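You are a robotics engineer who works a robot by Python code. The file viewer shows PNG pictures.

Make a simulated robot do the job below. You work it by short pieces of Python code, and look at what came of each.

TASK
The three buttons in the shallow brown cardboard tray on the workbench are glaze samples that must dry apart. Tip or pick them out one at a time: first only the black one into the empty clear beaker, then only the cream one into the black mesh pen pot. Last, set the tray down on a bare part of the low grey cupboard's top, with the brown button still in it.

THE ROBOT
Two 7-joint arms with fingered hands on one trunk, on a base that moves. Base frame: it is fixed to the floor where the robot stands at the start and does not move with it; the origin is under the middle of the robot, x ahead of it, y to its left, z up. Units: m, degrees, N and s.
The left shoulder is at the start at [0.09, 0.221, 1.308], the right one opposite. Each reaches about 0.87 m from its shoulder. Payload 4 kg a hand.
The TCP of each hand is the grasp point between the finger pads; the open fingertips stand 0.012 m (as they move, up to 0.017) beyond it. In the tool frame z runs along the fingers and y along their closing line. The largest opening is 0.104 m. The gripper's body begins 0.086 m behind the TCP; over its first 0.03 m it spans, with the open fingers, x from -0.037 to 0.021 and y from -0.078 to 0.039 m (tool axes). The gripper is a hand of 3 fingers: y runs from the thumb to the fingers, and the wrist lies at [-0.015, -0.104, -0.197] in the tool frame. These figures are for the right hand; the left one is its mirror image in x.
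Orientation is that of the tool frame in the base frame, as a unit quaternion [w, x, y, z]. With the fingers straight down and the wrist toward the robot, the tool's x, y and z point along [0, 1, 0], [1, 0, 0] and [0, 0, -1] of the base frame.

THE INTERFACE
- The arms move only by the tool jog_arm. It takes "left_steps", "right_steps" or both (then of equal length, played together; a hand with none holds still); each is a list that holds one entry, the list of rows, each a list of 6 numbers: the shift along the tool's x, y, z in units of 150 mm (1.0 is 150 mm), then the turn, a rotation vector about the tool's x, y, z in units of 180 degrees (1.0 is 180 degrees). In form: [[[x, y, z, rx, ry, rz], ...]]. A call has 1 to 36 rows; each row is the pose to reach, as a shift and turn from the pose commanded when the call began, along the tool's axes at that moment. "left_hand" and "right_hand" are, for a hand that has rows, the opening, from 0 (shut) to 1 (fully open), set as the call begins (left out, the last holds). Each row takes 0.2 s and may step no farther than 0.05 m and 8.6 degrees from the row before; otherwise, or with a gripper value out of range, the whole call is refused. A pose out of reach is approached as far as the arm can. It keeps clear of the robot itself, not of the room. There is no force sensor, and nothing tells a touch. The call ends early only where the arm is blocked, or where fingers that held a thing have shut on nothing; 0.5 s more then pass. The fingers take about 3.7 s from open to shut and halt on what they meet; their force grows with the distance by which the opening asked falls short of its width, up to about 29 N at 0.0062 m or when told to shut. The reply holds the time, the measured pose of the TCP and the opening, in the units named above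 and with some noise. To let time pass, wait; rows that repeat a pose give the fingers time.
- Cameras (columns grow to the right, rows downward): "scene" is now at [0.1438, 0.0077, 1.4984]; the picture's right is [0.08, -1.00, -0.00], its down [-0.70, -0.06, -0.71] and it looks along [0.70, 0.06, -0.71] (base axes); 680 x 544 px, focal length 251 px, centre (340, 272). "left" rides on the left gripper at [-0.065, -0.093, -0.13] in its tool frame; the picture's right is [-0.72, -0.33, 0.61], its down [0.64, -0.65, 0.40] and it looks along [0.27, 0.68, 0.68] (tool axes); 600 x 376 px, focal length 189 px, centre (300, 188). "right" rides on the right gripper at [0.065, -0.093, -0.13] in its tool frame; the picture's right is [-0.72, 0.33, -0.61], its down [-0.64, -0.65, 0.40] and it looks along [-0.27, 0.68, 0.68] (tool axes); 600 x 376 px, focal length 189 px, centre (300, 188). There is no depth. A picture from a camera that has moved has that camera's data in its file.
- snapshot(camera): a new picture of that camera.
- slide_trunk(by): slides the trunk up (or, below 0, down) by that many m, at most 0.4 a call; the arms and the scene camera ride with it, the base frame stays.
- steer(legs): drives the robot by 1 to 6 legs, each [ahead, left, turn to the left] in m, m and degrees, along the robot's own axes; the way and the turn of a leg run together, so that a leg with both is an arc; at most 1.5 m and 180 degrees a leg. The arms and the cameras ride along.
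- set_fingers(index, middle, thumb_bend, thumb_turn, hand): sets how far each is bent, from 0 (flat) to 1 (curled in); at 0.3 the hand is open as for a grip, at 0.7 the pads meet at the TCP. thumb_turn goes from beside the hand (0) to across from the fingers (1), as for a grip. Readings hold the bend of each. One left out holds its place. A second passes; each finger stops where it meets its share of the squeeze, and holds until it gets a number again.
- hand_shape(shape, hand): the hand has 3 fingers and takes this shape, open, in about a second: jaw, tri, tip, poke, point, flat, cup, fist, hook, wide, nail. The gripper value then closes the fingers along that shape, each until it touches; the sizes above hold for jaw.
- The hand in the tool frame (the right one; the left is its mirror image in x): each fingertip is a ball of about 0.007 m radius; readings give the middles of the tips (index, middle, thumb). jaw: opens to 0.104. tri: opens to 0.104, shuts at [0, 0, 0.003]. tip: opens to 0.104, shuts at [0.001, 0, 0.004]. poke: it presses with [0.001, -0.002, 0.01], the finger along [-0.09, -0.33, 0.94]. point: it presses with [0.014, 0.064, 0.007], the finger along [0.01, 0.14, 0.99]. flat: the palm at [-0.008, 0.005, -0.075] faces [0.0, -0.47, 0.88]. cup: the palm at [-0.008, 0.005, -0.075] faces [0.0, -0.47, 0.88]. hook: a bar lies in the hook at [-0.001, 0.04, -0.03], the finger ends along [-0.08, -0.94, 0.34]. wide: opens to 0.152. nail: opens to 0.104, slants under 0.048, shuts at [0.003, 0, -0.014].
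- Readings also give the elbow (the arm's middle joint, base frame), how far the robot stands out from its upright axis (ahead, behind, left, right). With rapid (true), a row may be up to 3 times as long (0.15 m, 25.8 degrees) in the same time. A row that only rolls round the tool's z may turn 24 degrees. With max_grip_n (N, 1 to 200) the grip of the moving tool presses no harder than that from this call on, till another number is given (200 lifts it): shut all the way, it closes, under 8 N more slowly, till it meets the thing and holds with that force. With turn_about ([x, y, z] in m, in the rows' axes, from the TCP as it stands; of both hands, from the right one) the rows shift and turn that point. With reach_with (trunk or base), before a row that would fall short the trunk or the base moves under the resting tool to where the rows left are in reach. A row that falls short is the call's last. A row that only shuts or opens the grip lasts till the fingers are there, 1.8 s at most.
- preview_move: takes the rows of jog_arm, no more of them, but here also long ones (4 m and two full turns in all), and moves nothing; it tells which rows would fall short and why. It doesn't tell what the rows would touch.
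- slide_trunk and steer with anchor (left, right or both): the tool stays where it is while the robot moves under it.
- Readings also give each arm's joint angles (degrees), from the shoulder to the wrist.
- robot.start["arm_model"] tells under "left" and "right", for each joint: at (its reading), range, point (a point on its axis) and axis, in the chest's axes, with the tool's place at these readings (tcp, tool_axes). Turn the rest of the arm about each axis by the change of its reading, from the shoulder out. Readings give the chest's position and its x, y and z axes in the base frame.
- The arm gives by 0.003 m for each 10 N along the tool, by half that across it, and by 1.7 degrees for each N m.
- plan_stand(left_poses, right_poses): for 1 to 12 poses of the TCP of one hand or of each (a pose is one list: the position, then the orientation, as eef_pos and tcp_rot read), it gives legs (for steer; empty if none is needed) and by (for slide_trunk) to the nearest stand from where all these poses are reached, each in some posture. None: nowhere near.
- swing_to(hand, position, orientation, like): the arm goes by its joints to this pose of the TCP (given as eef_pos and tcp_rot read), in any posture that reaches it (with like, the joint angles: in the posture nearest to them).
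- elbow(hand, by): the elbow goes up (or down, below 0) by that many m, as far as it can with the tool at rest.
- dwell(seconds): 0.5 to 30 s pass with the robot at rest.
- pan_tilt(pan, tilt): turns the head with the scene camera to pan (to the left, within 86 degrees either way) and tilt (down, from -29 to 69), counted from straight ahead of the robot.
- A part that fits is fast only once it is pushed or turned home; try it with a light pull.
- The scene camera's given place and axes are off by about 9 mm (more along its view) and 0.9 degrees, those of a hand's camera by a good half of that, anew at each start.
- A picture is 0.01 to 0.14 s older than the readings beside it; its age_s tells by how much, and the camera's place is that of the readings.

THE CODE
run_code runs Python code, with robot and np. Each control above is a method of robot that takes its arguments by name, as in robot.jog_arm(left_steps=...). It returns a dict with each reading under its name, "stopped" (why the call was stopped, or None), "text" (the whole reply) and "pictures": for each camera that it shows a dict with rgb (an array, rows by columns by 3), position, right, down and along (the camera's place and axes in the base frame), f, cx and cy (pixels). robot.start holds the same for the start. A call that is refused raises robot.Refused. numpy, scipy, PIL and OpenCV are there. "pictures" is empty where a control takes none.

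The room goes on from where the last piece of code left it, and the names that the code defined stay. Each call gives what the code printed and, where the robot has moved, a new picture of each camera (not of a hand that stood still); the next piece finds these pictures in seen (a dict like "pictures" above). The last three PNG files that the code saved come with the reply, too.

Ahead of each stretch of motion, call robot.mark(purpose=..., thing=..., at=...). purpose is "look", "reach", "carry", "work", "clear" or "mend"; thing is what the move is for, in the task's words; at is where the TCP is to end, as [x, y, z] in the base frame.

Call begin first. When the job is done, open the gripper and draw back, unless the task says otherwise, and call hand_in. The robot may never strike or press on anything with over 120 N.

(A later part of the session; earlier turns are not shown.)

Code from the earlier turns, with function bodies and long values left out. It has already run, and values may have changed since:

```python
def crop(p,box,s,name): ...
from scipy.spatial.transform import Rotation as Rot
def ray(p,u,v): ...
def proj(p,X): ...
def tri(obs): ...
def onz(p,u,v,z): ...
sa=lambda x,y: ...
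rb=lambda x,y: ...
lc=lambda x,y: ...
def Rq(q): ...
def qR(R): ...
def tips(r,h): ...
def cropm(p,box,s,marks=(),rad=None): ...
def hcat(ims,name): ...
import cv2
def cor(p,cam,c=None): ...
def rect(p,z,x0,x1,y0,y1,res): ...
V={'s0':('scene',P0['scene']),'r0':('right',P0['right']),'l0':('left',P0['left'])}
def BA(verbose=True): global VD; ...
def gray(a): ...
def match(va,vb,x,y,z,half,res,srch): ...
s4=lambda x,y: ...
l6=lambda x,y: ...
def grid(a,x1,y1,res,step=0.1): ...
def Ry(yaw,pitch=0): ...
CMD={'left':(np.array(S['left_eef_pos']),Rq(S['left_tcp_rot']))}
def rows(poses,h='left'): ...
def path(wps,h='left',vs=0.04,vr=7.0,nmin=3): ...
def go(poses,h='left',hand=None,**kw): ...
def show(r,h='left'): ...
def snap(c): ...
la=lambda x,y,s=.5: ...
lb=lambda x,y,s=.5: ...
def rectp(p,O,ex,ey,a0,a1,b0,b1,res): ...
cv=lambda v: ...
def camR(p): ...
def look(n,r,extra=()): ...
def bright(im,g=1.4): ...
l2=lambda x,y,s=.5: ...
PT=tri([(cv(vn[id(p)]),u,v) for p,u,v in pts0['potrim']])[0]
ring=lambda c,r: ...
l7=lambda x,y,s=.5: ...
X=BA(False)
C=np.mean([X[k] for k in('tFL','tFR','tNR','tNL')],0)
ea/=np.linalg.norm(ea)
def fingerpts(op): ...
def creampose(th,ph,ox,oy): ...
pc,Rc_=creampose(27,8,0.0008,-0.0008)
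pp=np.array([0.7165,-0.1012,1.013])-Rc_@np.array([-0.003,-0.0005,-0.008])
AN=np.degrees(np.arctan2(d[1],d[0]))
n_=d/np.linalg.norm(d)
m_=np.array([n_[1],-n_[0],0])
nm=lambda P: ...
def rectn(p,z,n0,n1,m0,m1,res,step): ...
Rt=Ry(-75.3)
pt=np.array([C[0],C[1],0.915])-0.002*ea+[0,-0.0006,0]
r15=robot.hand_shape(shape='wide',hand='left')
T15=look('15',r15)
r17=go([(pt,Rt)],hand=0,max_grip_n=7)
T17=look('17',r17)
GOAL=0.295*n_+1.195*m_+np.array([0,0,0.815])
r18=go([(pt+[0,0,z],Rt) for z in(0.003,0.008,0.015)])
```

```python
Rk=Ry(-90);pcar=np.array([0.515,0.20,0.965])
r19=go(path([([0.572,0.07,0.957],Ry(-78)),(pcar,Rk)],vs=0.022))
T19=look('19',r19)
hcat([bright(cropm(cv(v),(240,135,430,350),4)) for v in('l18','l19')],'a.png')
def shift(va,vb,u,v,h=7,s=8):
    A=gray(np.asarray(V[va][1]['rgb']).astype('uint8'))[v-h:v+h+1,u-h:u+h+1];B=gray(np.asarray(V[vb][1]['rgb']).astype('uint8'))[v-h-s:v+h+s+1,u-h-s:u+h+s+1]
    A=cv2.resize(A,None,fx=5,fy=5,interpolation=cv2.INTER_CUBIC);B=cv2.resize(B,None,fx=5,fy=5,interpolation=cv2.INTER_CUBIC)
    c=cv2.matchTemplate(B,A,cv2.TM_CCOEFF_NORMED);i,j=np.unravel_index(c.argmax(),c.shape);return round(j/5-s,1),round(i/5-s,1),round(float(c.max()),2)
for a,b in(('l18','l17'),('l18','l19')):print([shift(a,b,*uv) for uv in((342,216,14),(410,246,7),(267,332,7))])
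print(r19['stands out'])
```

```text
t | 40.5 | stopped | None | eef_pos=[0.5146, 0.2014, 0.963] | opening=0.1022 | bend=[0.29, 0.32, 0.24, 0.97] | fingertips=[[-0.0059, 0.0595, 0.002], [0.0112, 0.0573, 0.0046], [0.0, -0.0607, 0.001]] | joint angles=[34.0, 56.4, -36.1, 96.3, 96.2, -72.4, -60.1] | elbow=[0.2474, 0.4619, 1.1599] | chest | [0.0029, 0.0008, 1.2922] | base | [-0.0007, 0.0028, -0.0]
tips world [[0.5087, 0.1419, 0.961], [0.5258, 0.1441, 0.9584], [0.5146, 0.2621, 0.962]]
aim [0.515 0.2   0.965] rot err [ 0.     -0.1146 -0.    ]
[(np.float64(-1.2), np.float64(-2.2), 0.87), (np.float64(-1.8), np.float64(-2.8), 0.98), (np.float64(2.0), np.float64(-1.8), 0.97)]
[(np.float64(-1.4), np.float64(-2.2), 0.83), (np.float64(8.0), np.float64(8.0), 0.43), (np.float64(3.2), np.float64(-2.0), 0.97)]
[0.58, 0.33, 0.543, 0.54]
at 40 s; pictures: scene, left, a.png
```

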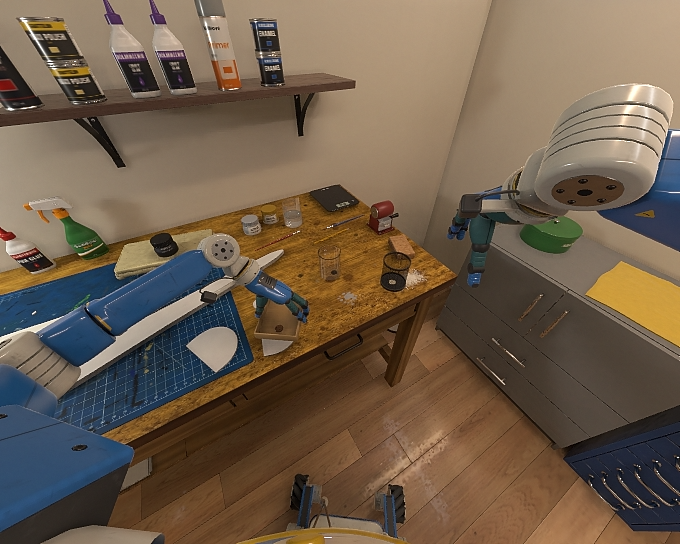

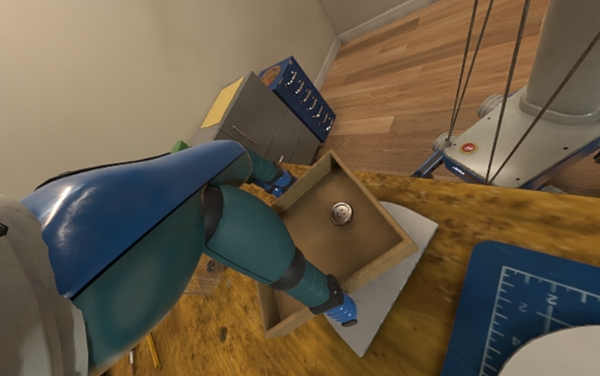

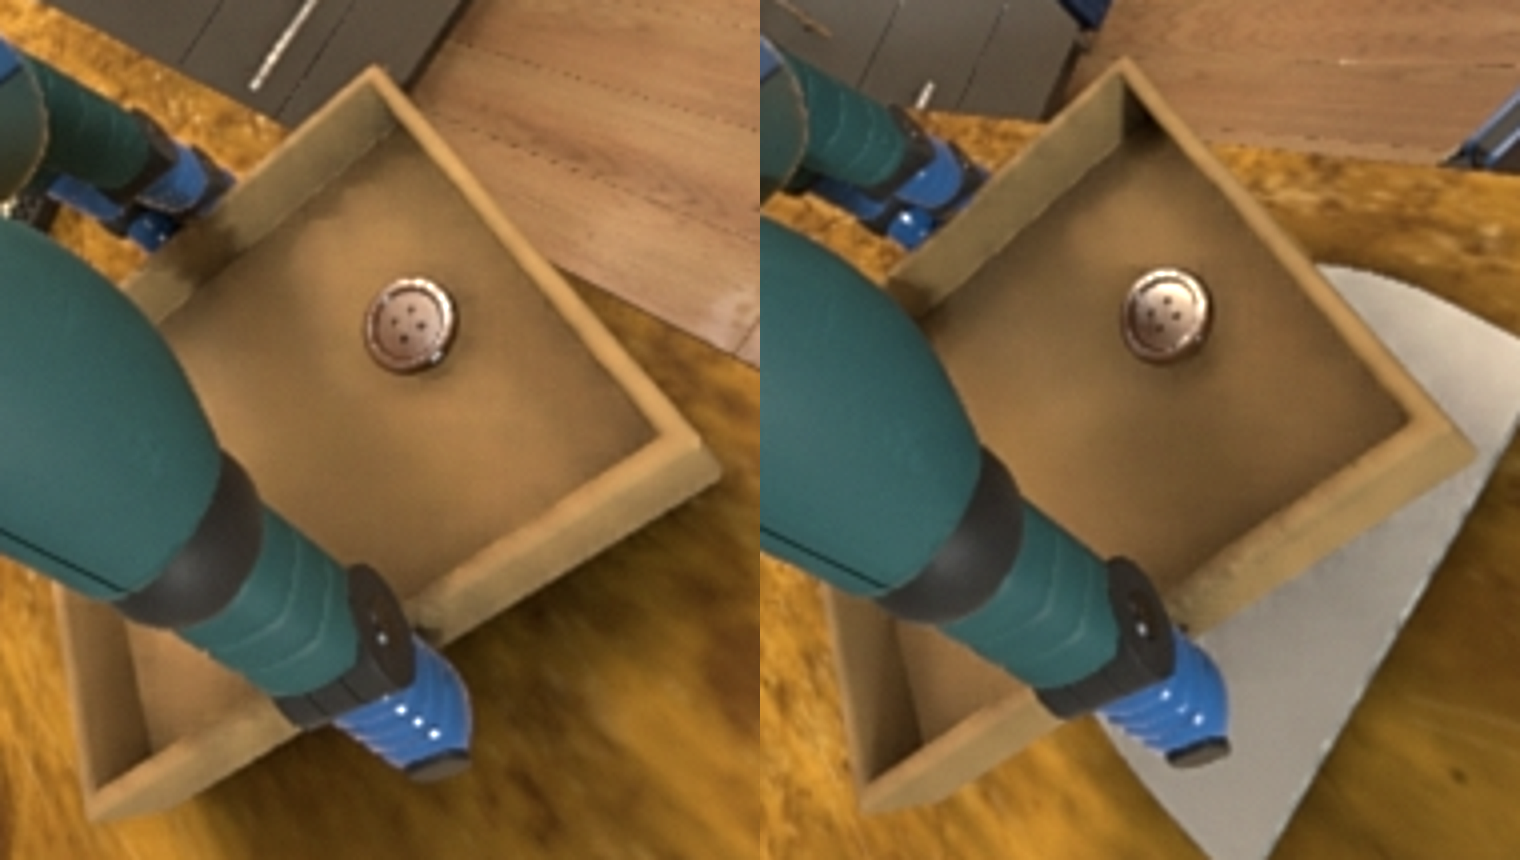

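```python
b0=r19['robot x, y, heading']
r20=robot.steer(legs=[[0,0,-55],[0.655,0.09,0]]);show(r20)
b1=r20['robot x, y, heading']
Rz=Rot.from_euler('z',b1[2]-b0[2],degrees=True).as_matrix()
CMD['left']=(Rz@(CMD['left'][0]-[b0[0],b0[1],0])+[b1[0],b1[1],0],Rz@CMD['left'][1])
print(CMD['left'][0],nm(CMD['left'][0]),nm([b1[0],b1[1],0]),np.degrees(Rot.from_matrix(Rq(r20['left_tcp_rot'])@CMD['left'][1].T).as_rotvec()))
T20=look('20',r20)
hcat([bright(cropm(cv(v),(240,135,430,350),4)) for v in('l19','l20')],'a.png')
hcat([rectn(cv(v),0.8,0.1,0.6,1.0,1.55,0.001,0.1) for v in('s20','r20','l20')],'b.png')
```

```text
t | 47.1 | stopped | None | eef_pos=[0.8934, -0.8107, 0.9628] | opening=0.0968 | bend=[0.29, 0.32, 0.34, 0.97] | fingertips=[[-0.0075, 0.0594, 0.0018], [0.0115, 0.0558, 0.0035], [0.0, -0.0607, 0.001]] | joint angles=[34.0, 56.4, -36.1, 96.3, 96.2, -72.4, -60.0] | elbow=[0.9614, -0.4447, 1.1611] | chest | [0.4413, -0.4963, 1.2933] | base | [0.4404, -0.4949, -56.6]
tips world [[0.8397, -0.8373, 0.9611], [0.8532, -0.8511, 0.9594], [0.944, -0.7772, 0.9617]]
[ 0.8889 -0.8169  0.965 ] [0.259 1.179 0.965] [0.077 0.658 0.   ] [-0.1009  0.0543  0.1382]
at 47 s; pictures: scene, right, left, a.png, b.png
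```

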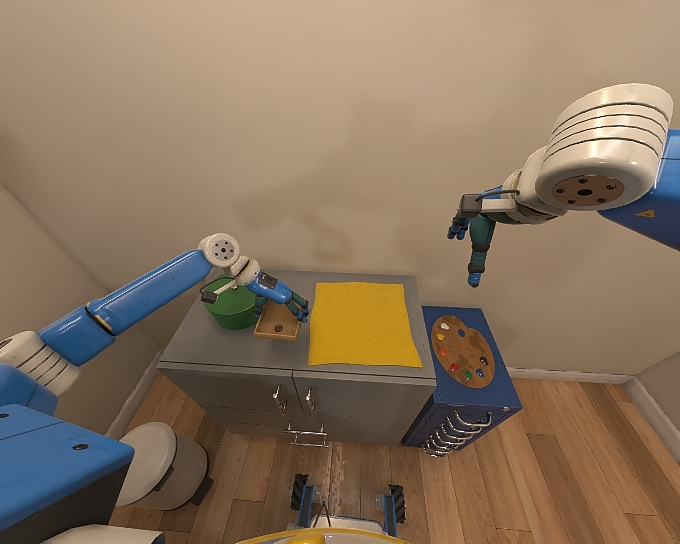

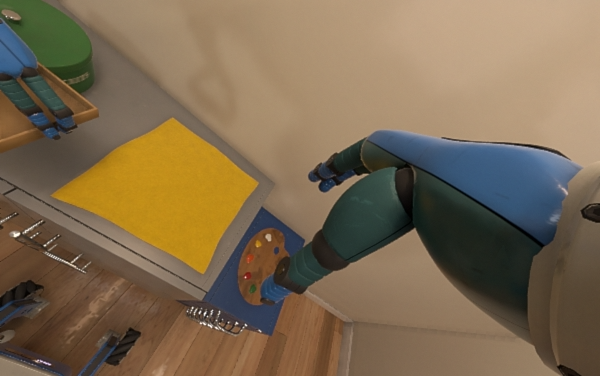

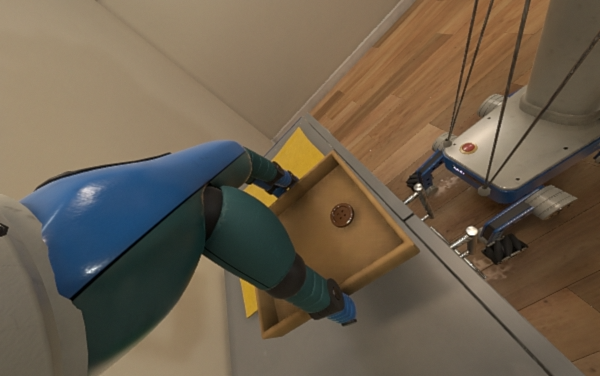

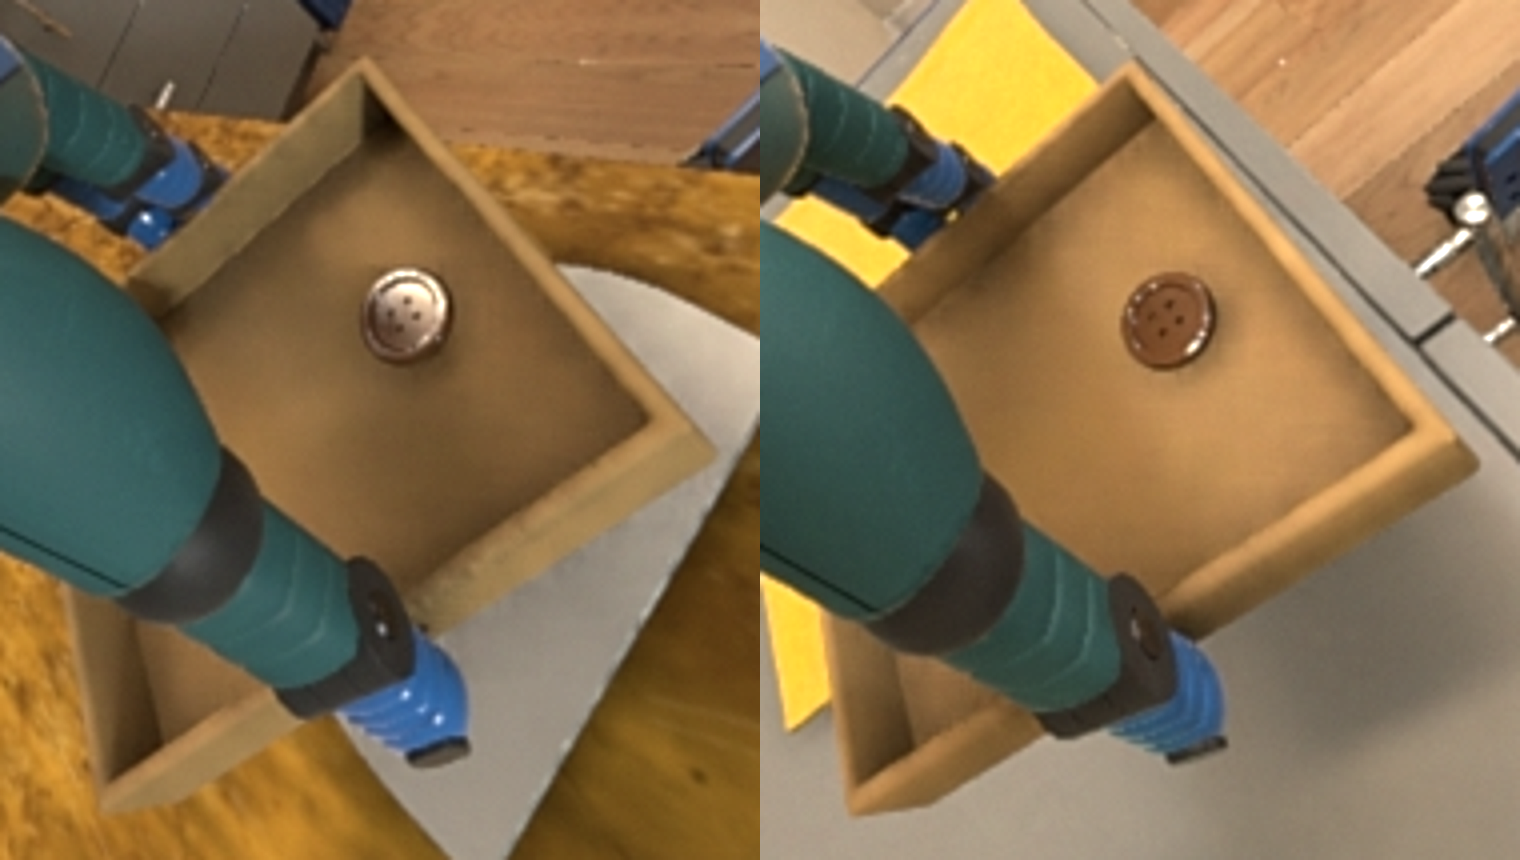

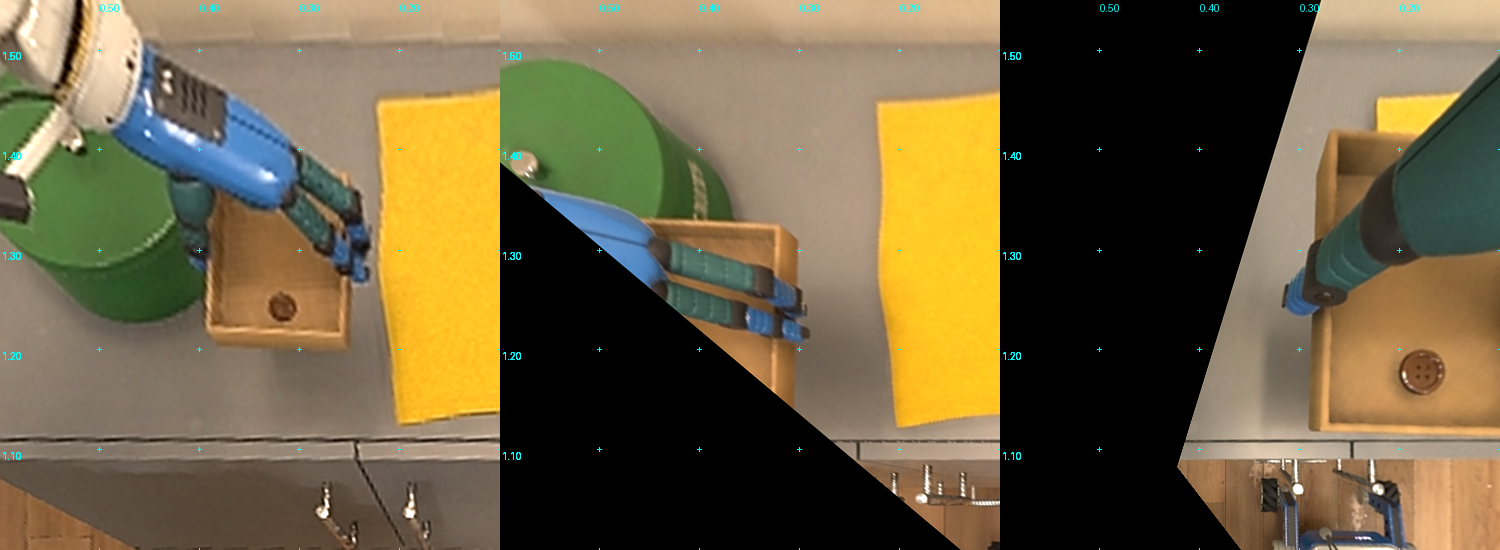

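```python
def rp(v,x,y): return (cv(v),*proj(cv(v),(0.6-x*0.001)*n_+(1.55-y*0.001)*m_+np.array([0,0,0.8])))
for k,o in dict(gap=[rp('s20',355,440),rp('r20',358,441),rp('l20',352,441)],c2=[rp('s20',377,100),rp('r20',377,101),rp('l20',377,98)],c1=[rp('s20',398,423),rp('r20',398,427)]).items():
    Q,e=tri(o);print(k,nm(Q),e)
CMD['left']=(np.array(r20['left_eef_pos'])-Rz@np.array([-0.0004,0.001,-0.001]),CMD['left'][1])
Rp=Ry(AN-180);pg=0.297*n_+1.197*m_+np.array([0,0,0.815])
ps_=path([(pg-0.004*n_-0.002*m_+[0,0,0.085],Rp),(pg+[0,0,0.012],Rp)],vs=0.02)
print(robot.preview_move(left_steps=[rows(ps_+[(pg-[0,0,0.008],Rp)])])['text'],len(ps_))
print('wrist',nm(pg+Rp@[0.015,-0.104,-0.197]),'cam',nm(pg+Rp@[-0.065,-0.093,-0.13]),'elbow now',nm(r20['left_elbow']),'pot',nm(PT))
```

```text
gap [0.246 1.11  0.795] [array([0. , 0.7]), array([-0.4, -0.6]), array([-1.1,  0.1])]
c2 [0.223 1.45  0.801] [array([-0.1, -0. ]), array([ 0.2, -0.3]), array([ 0.5, -0.5])]
c1 [0.2   1.123 0.807] [array([0.3, 0.3]), array([-0.1, -0.6])]
every row is in reach
left fingertips at the last pose, as now bent (base frame): [[0.877, -0.838, 0.805], [0.889, -0.851, 0.803], [0.979, -0.774, 0.806]] 11
wrist [0.401 1.212 1.012] cam [0.39  1.132 0.945] elbow now [0.532 0.916 1.161] pot [0.527 0.493 0.998]
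at 47 s; pictures: scene
```

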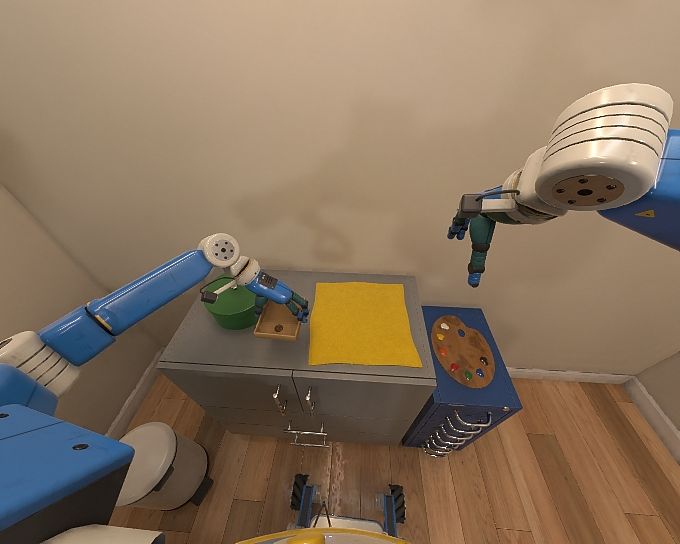

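```python
robot.mark(purpose='carry',thing='cardboard tray with the brown button',at=[float(a) for a in pg])
r21=go(ps_)
T21=look('21',r21)
hcat([bright(cropm(cv(v),(240,135,450,350),3)) for v in('l20','l21')],'a.png')
hcat([rectn(cv(v),0.8,0.15,0.42,1.05,1.35,0.0005,0.05) for v in('s21','r21','l21')],'b.png')
```

```text
t | 49.6 | stopped | None | eef_pos=[0.9284, -0.8077, 0.8275] | opening=0.1044 | bend=[0.29, 0.31, 0.3, 0.97] | fingertips=[[-0.0061, 0.0614, 0.0021], [0.0107, 0.058, 0.0033], [-0.0001, -0.06, 0.0027]] | joint angles=[29.9, 46.2, -39.2, 74.3, 92.9, -66.5, -78.4] | elbow=[0.9292, -0.4598, 1.1094] | chest | [0.441, -0.4964, 1.2927] | base | [0.4404, -0.4949, -56.6]
tips world [[0.8749, -0.8385, 0.8252], [0.8875, -0.8502, 0.8241], [0.9771, -0.7727, 0.825]]
aim [ 0.9301 -0.8099  0.827 ] rot err [ 0.0488 -0.1546  0.5694]
at 50 s; pictures: scene, left, a.png, b.png
```

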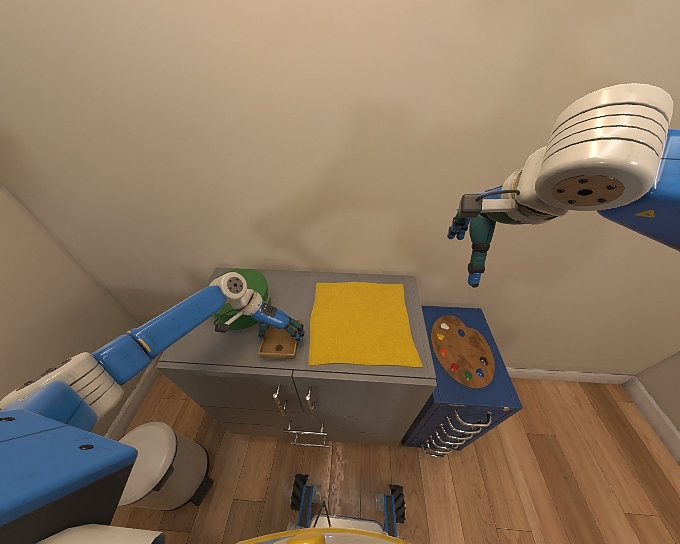

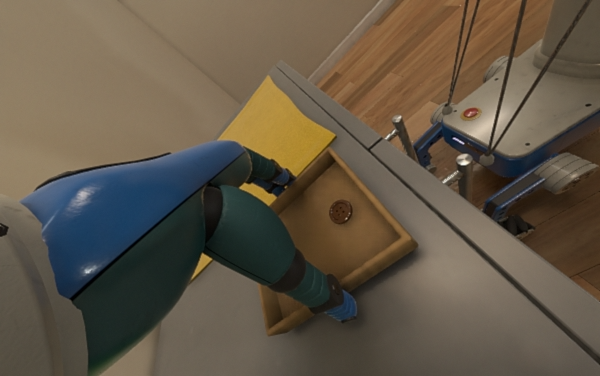

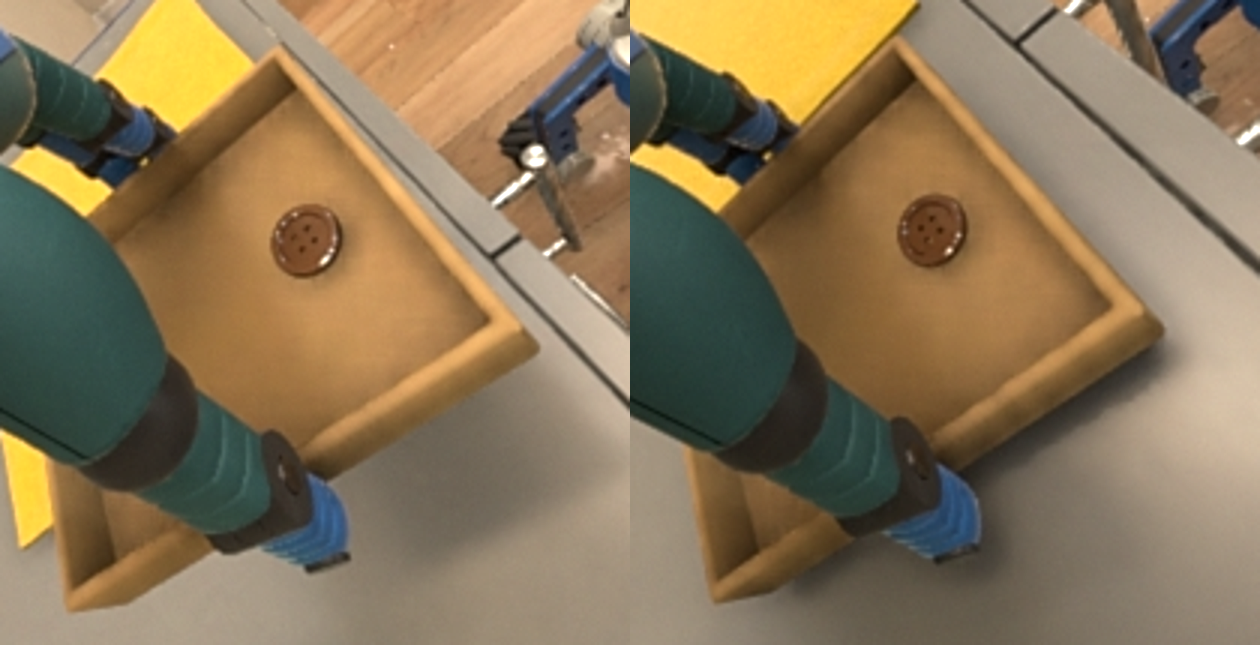

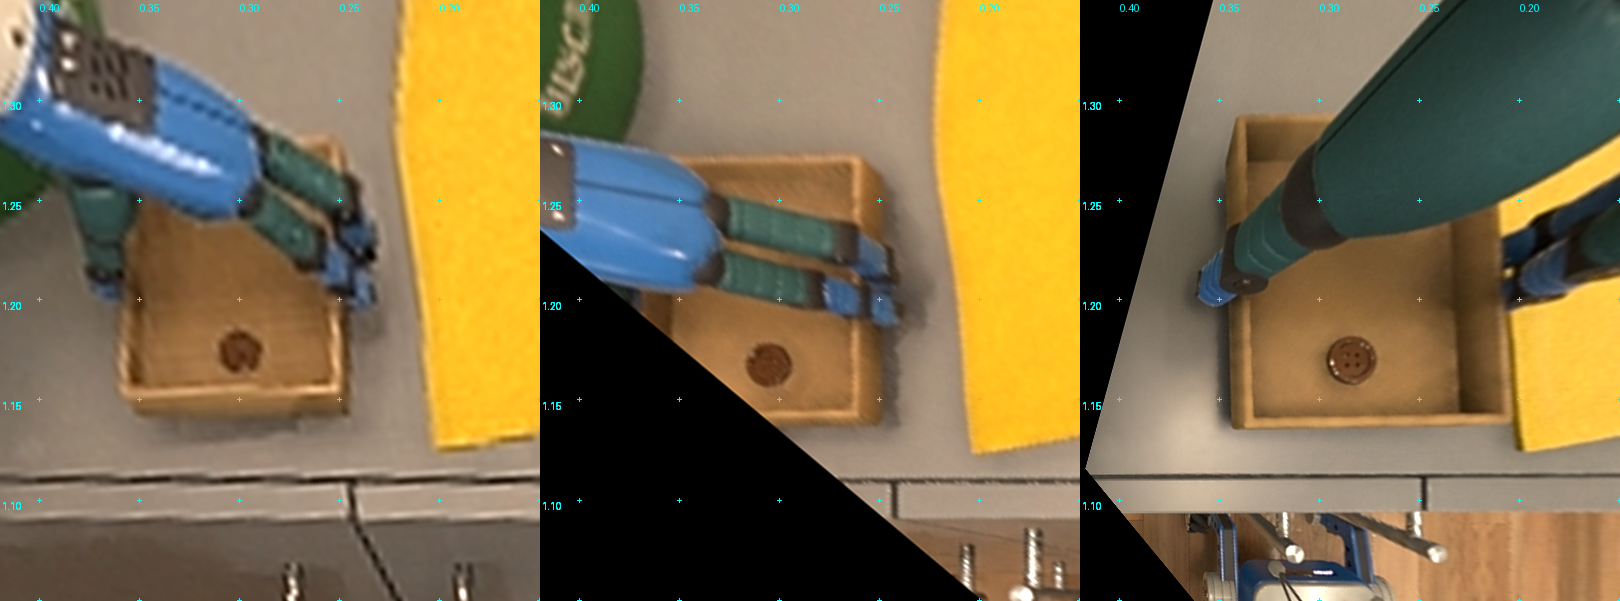

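```python
pg2=pg+0.003*m_;pg2[2]=0.8138
r22=go([(pg+0.002*m_+[0,0,0.007],Rp),(pg+0.003*m_+[0,0,0.002],Rp),(pg2,Rp)])
T22=look('22',r22)
hcat([bright(cropm(cv(v),(240,135,450,350),3)) for v in('l21','l22')],'a.png')
hcat([rectn(cv(v),0.8,0.15,0.42,1.05,1.35,0.0005,0.05) for v in('s22','r22','l22')],'b.png')
```

```text
t | 50.6 | stopped | None | eef_pos=[0.9309, -0.812, 0.8168] | opening=0.0978 | bend=[0.29, 0.31, 0.34, 0.97] | fingertips=[[-0.0069, 0.0602, 0.0022], [0.0112, 0.0565, 0.0045], [-0.0003, -0.0597, 0.001]] | joint angles=[30.3, 44.5, -39.4, 70.9, 93.0, -66.2, -80.8] | elbow=[0.9259, -0.4684, 1.1037] | chest | [0.4406, -0.496, 1.2931] | base | [0.4404, -0.4949, -56.6]
tips world [[0.8779, -0.8414, 0.8146], [0.8915, -0.854, 0.8124], [0.9793, -0.777, 0.8157]]
aim [ 0.9318 -0.8123  0.8138] rot err [-0.1546 -0.0488  0.5694]
at 51 s; pictures: scene, left, a.png, b.png
```

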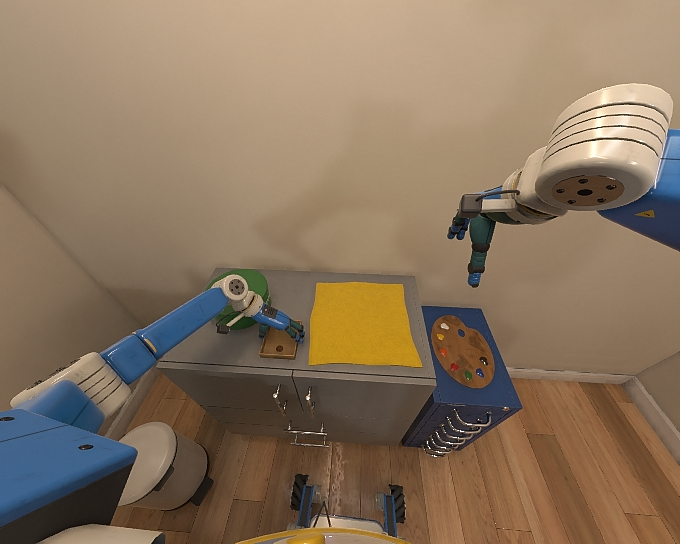

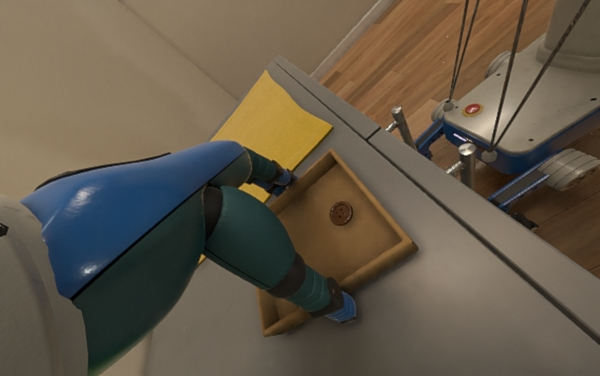

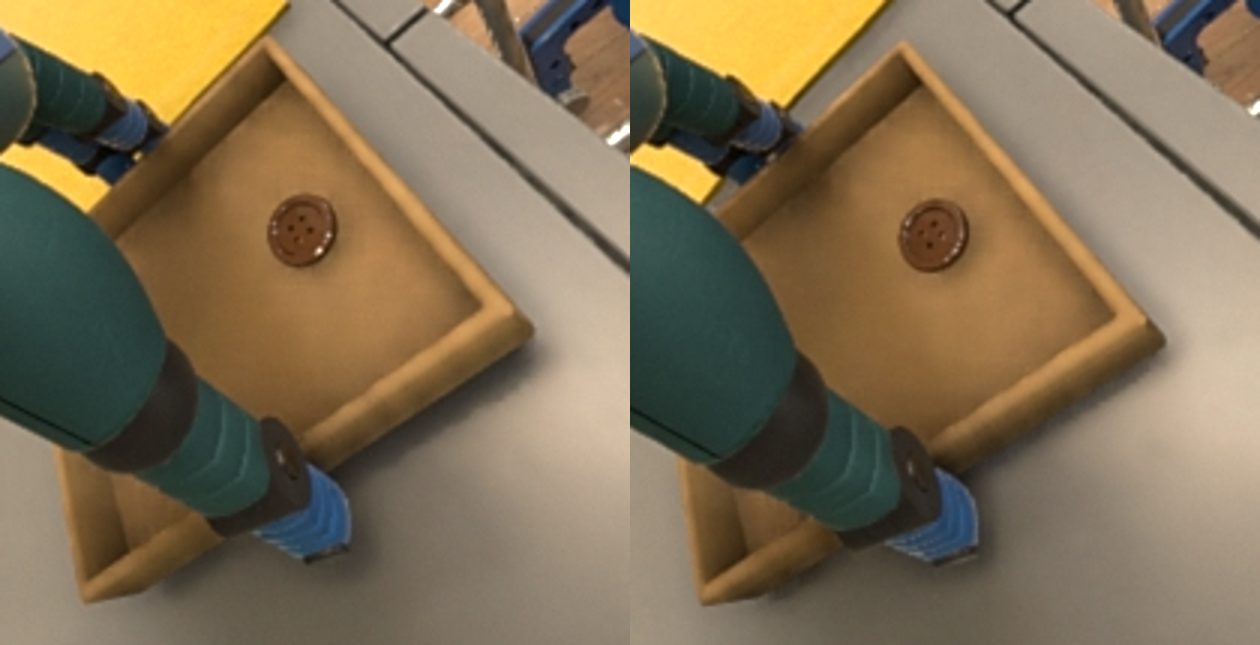

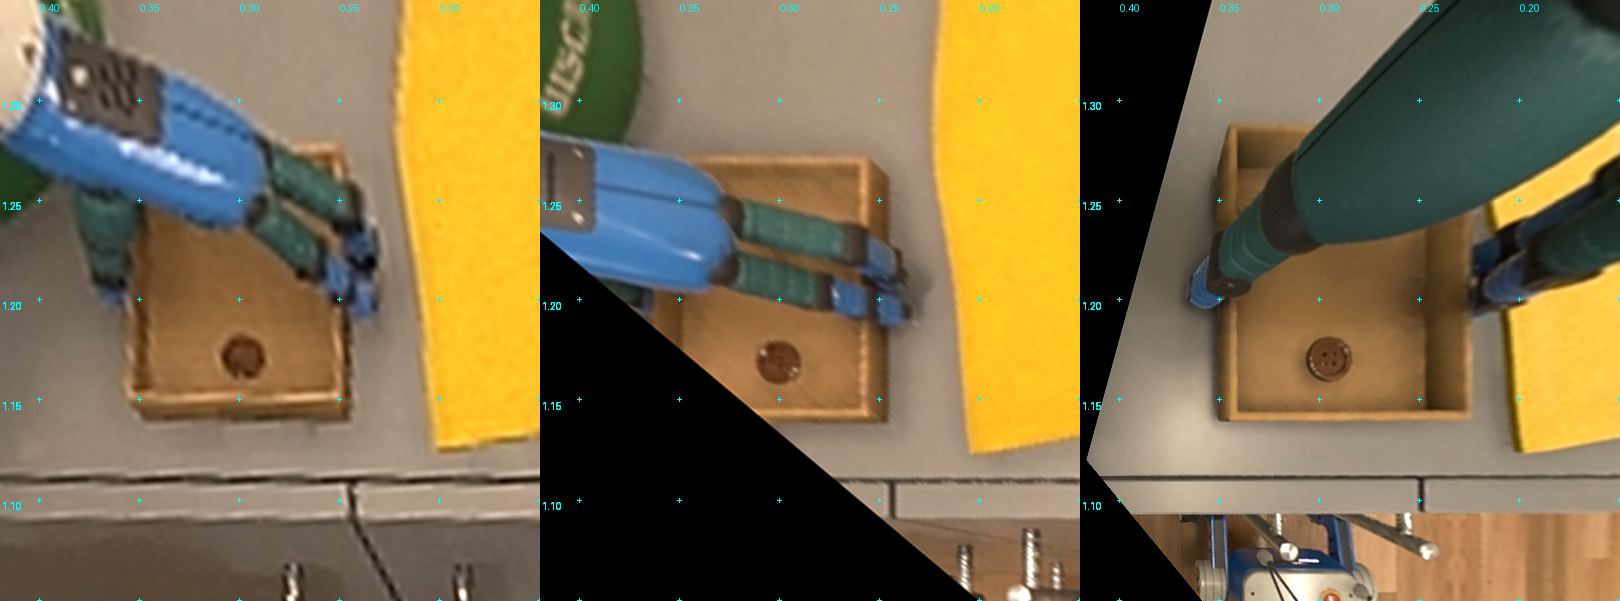

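```python
pe=pg2+np.array([0,0,0.17])-0.07*m_
robot.mark(purpose='clear',thing='cardboard tray',at=[float(a) for a in pe])
r23=go([(pg2,Rp)],hand=0.85)
if r23['left_opening']>0.12:
    r24=go(path([(pg2+[0,0,0.05],Rp),(pe,Rp)],vs=0.03))
T24=look('24',r24)
hcat([rectn(cv(v),0.8,0.15,0.42,1.05,1.35,0.0005,0.05) for v in('s24','r24','l24')],'b.png')
bright(cropm(cv('s19'),(300,235,430,305),8)).save('a.png')
```

```text
t | 52.0 | stopped | None | eef_pos=[0.9313, -0.8121, 0.8152] | opening=0.13 | bend=[0.23, 0.23, 0.0, 1.0] | fingertips=[[-0.0058, 0.0716, -0.0049], [0.0105, 0.0709, -0.0042], [0.0002, -0.0725, -0.0052]] | joint angles=[30.3, 44.5, -39.5, 71.0, 92.7, -66.2, -80.6] | elbow=[0.9244, -0.4676, 1.1031] | chest | [0.441, -0.4961, 1.2934] | base | [0.4404, -0.4949, -56.6]
tips world [[0.8696, -0.8489, 0.8199], [0.8796, -0.8618, 0.8193], [0.9904, -0.7702, 0.8205]]
aim [ 0.9318 -0.8123  0.8138] rot err [-0.1058 -0.2033  0.4675]
t | 54.5 | stopped | None | eef_pos=[0.8919, -0.7531, 0.9841] | opening=0.13 | bend=[0.23, 0.23, 0.0, 1.0] | fingertips=[[-0.0058, 0.0716, -0.0049], [0.0105, 0.0709, -0.0042], [0.0002, -0.0725, -0.0052]] | joint angles=[25.5, 65.4, -30.0, 107.5, 99.1, -70.6, -57.2] | elbow=[0.9682, -0.3816, 1.1812] | chest | [0.4411, -0.4958, 1.293] | base | [0.4404, -0.4949, -56.6]
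tips world [[0.8302, -0.7899, 0.9888], [0.8402, -0.8028, 0.9882], [0.951, -0.7112, 0.9894]]
aim [ 0.8917 -0.755   0.9838] rot err [-0.1058 -0.2033  0.4675]
at 55 s; pictures: scene, left, b.png, a.png
```

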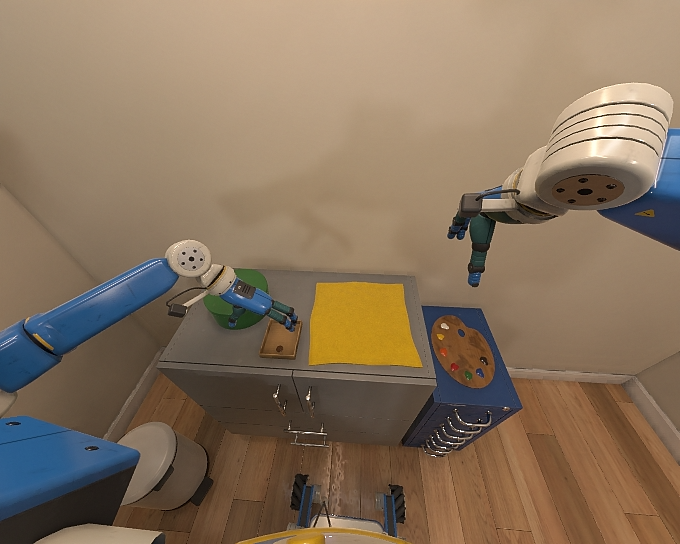

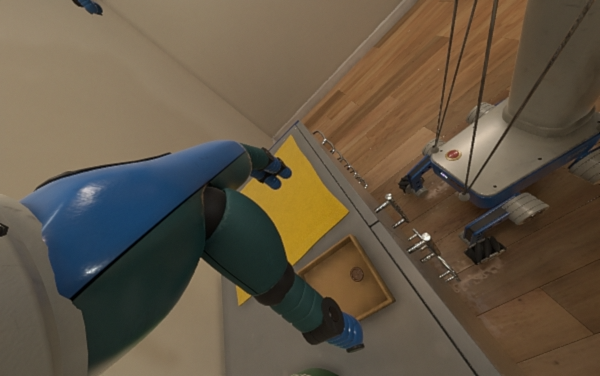

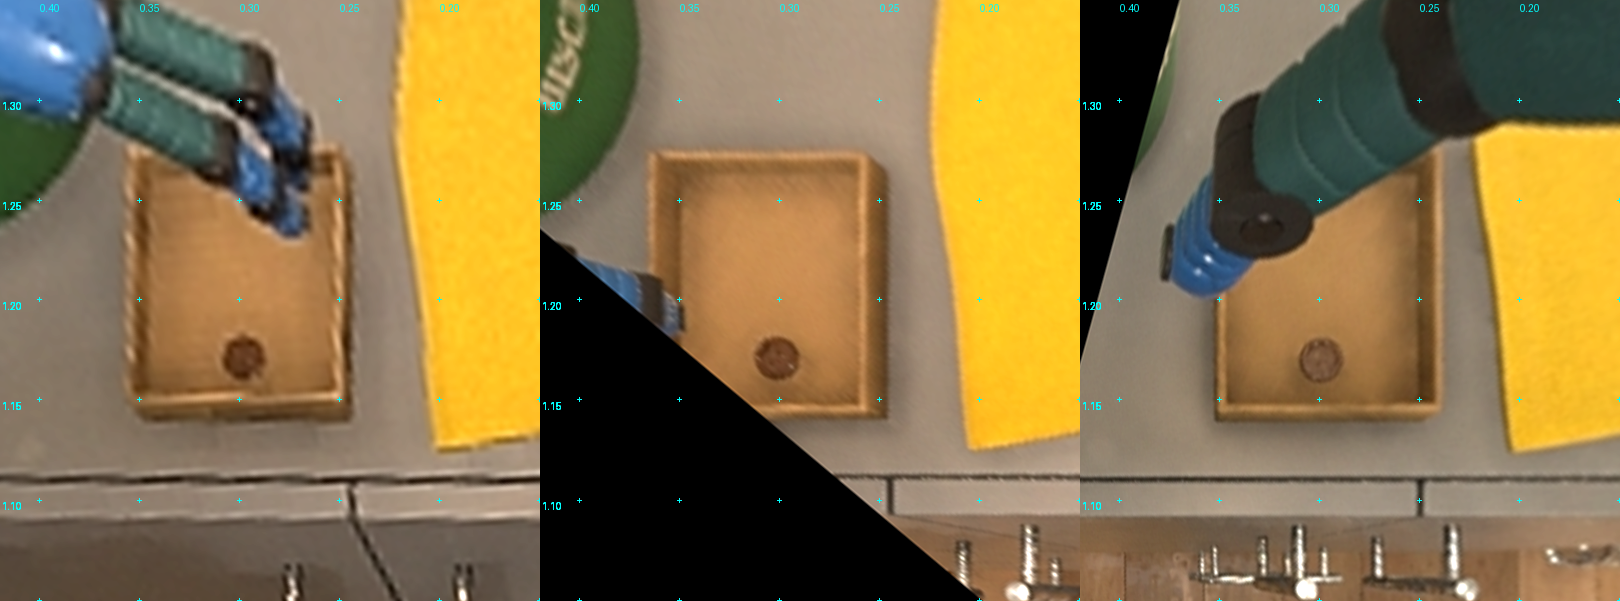

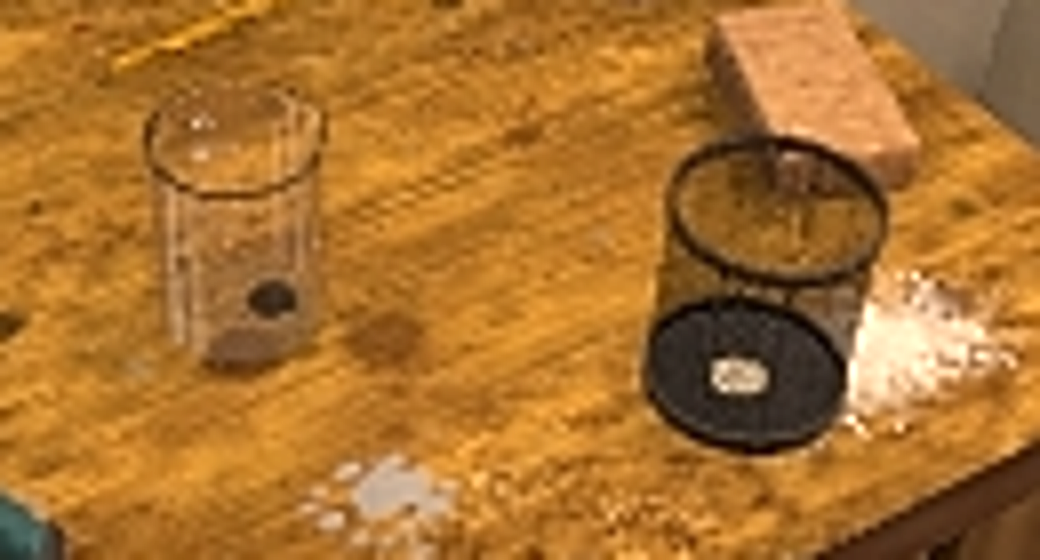

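Request:
hand_in()

```text
Handed in.
```

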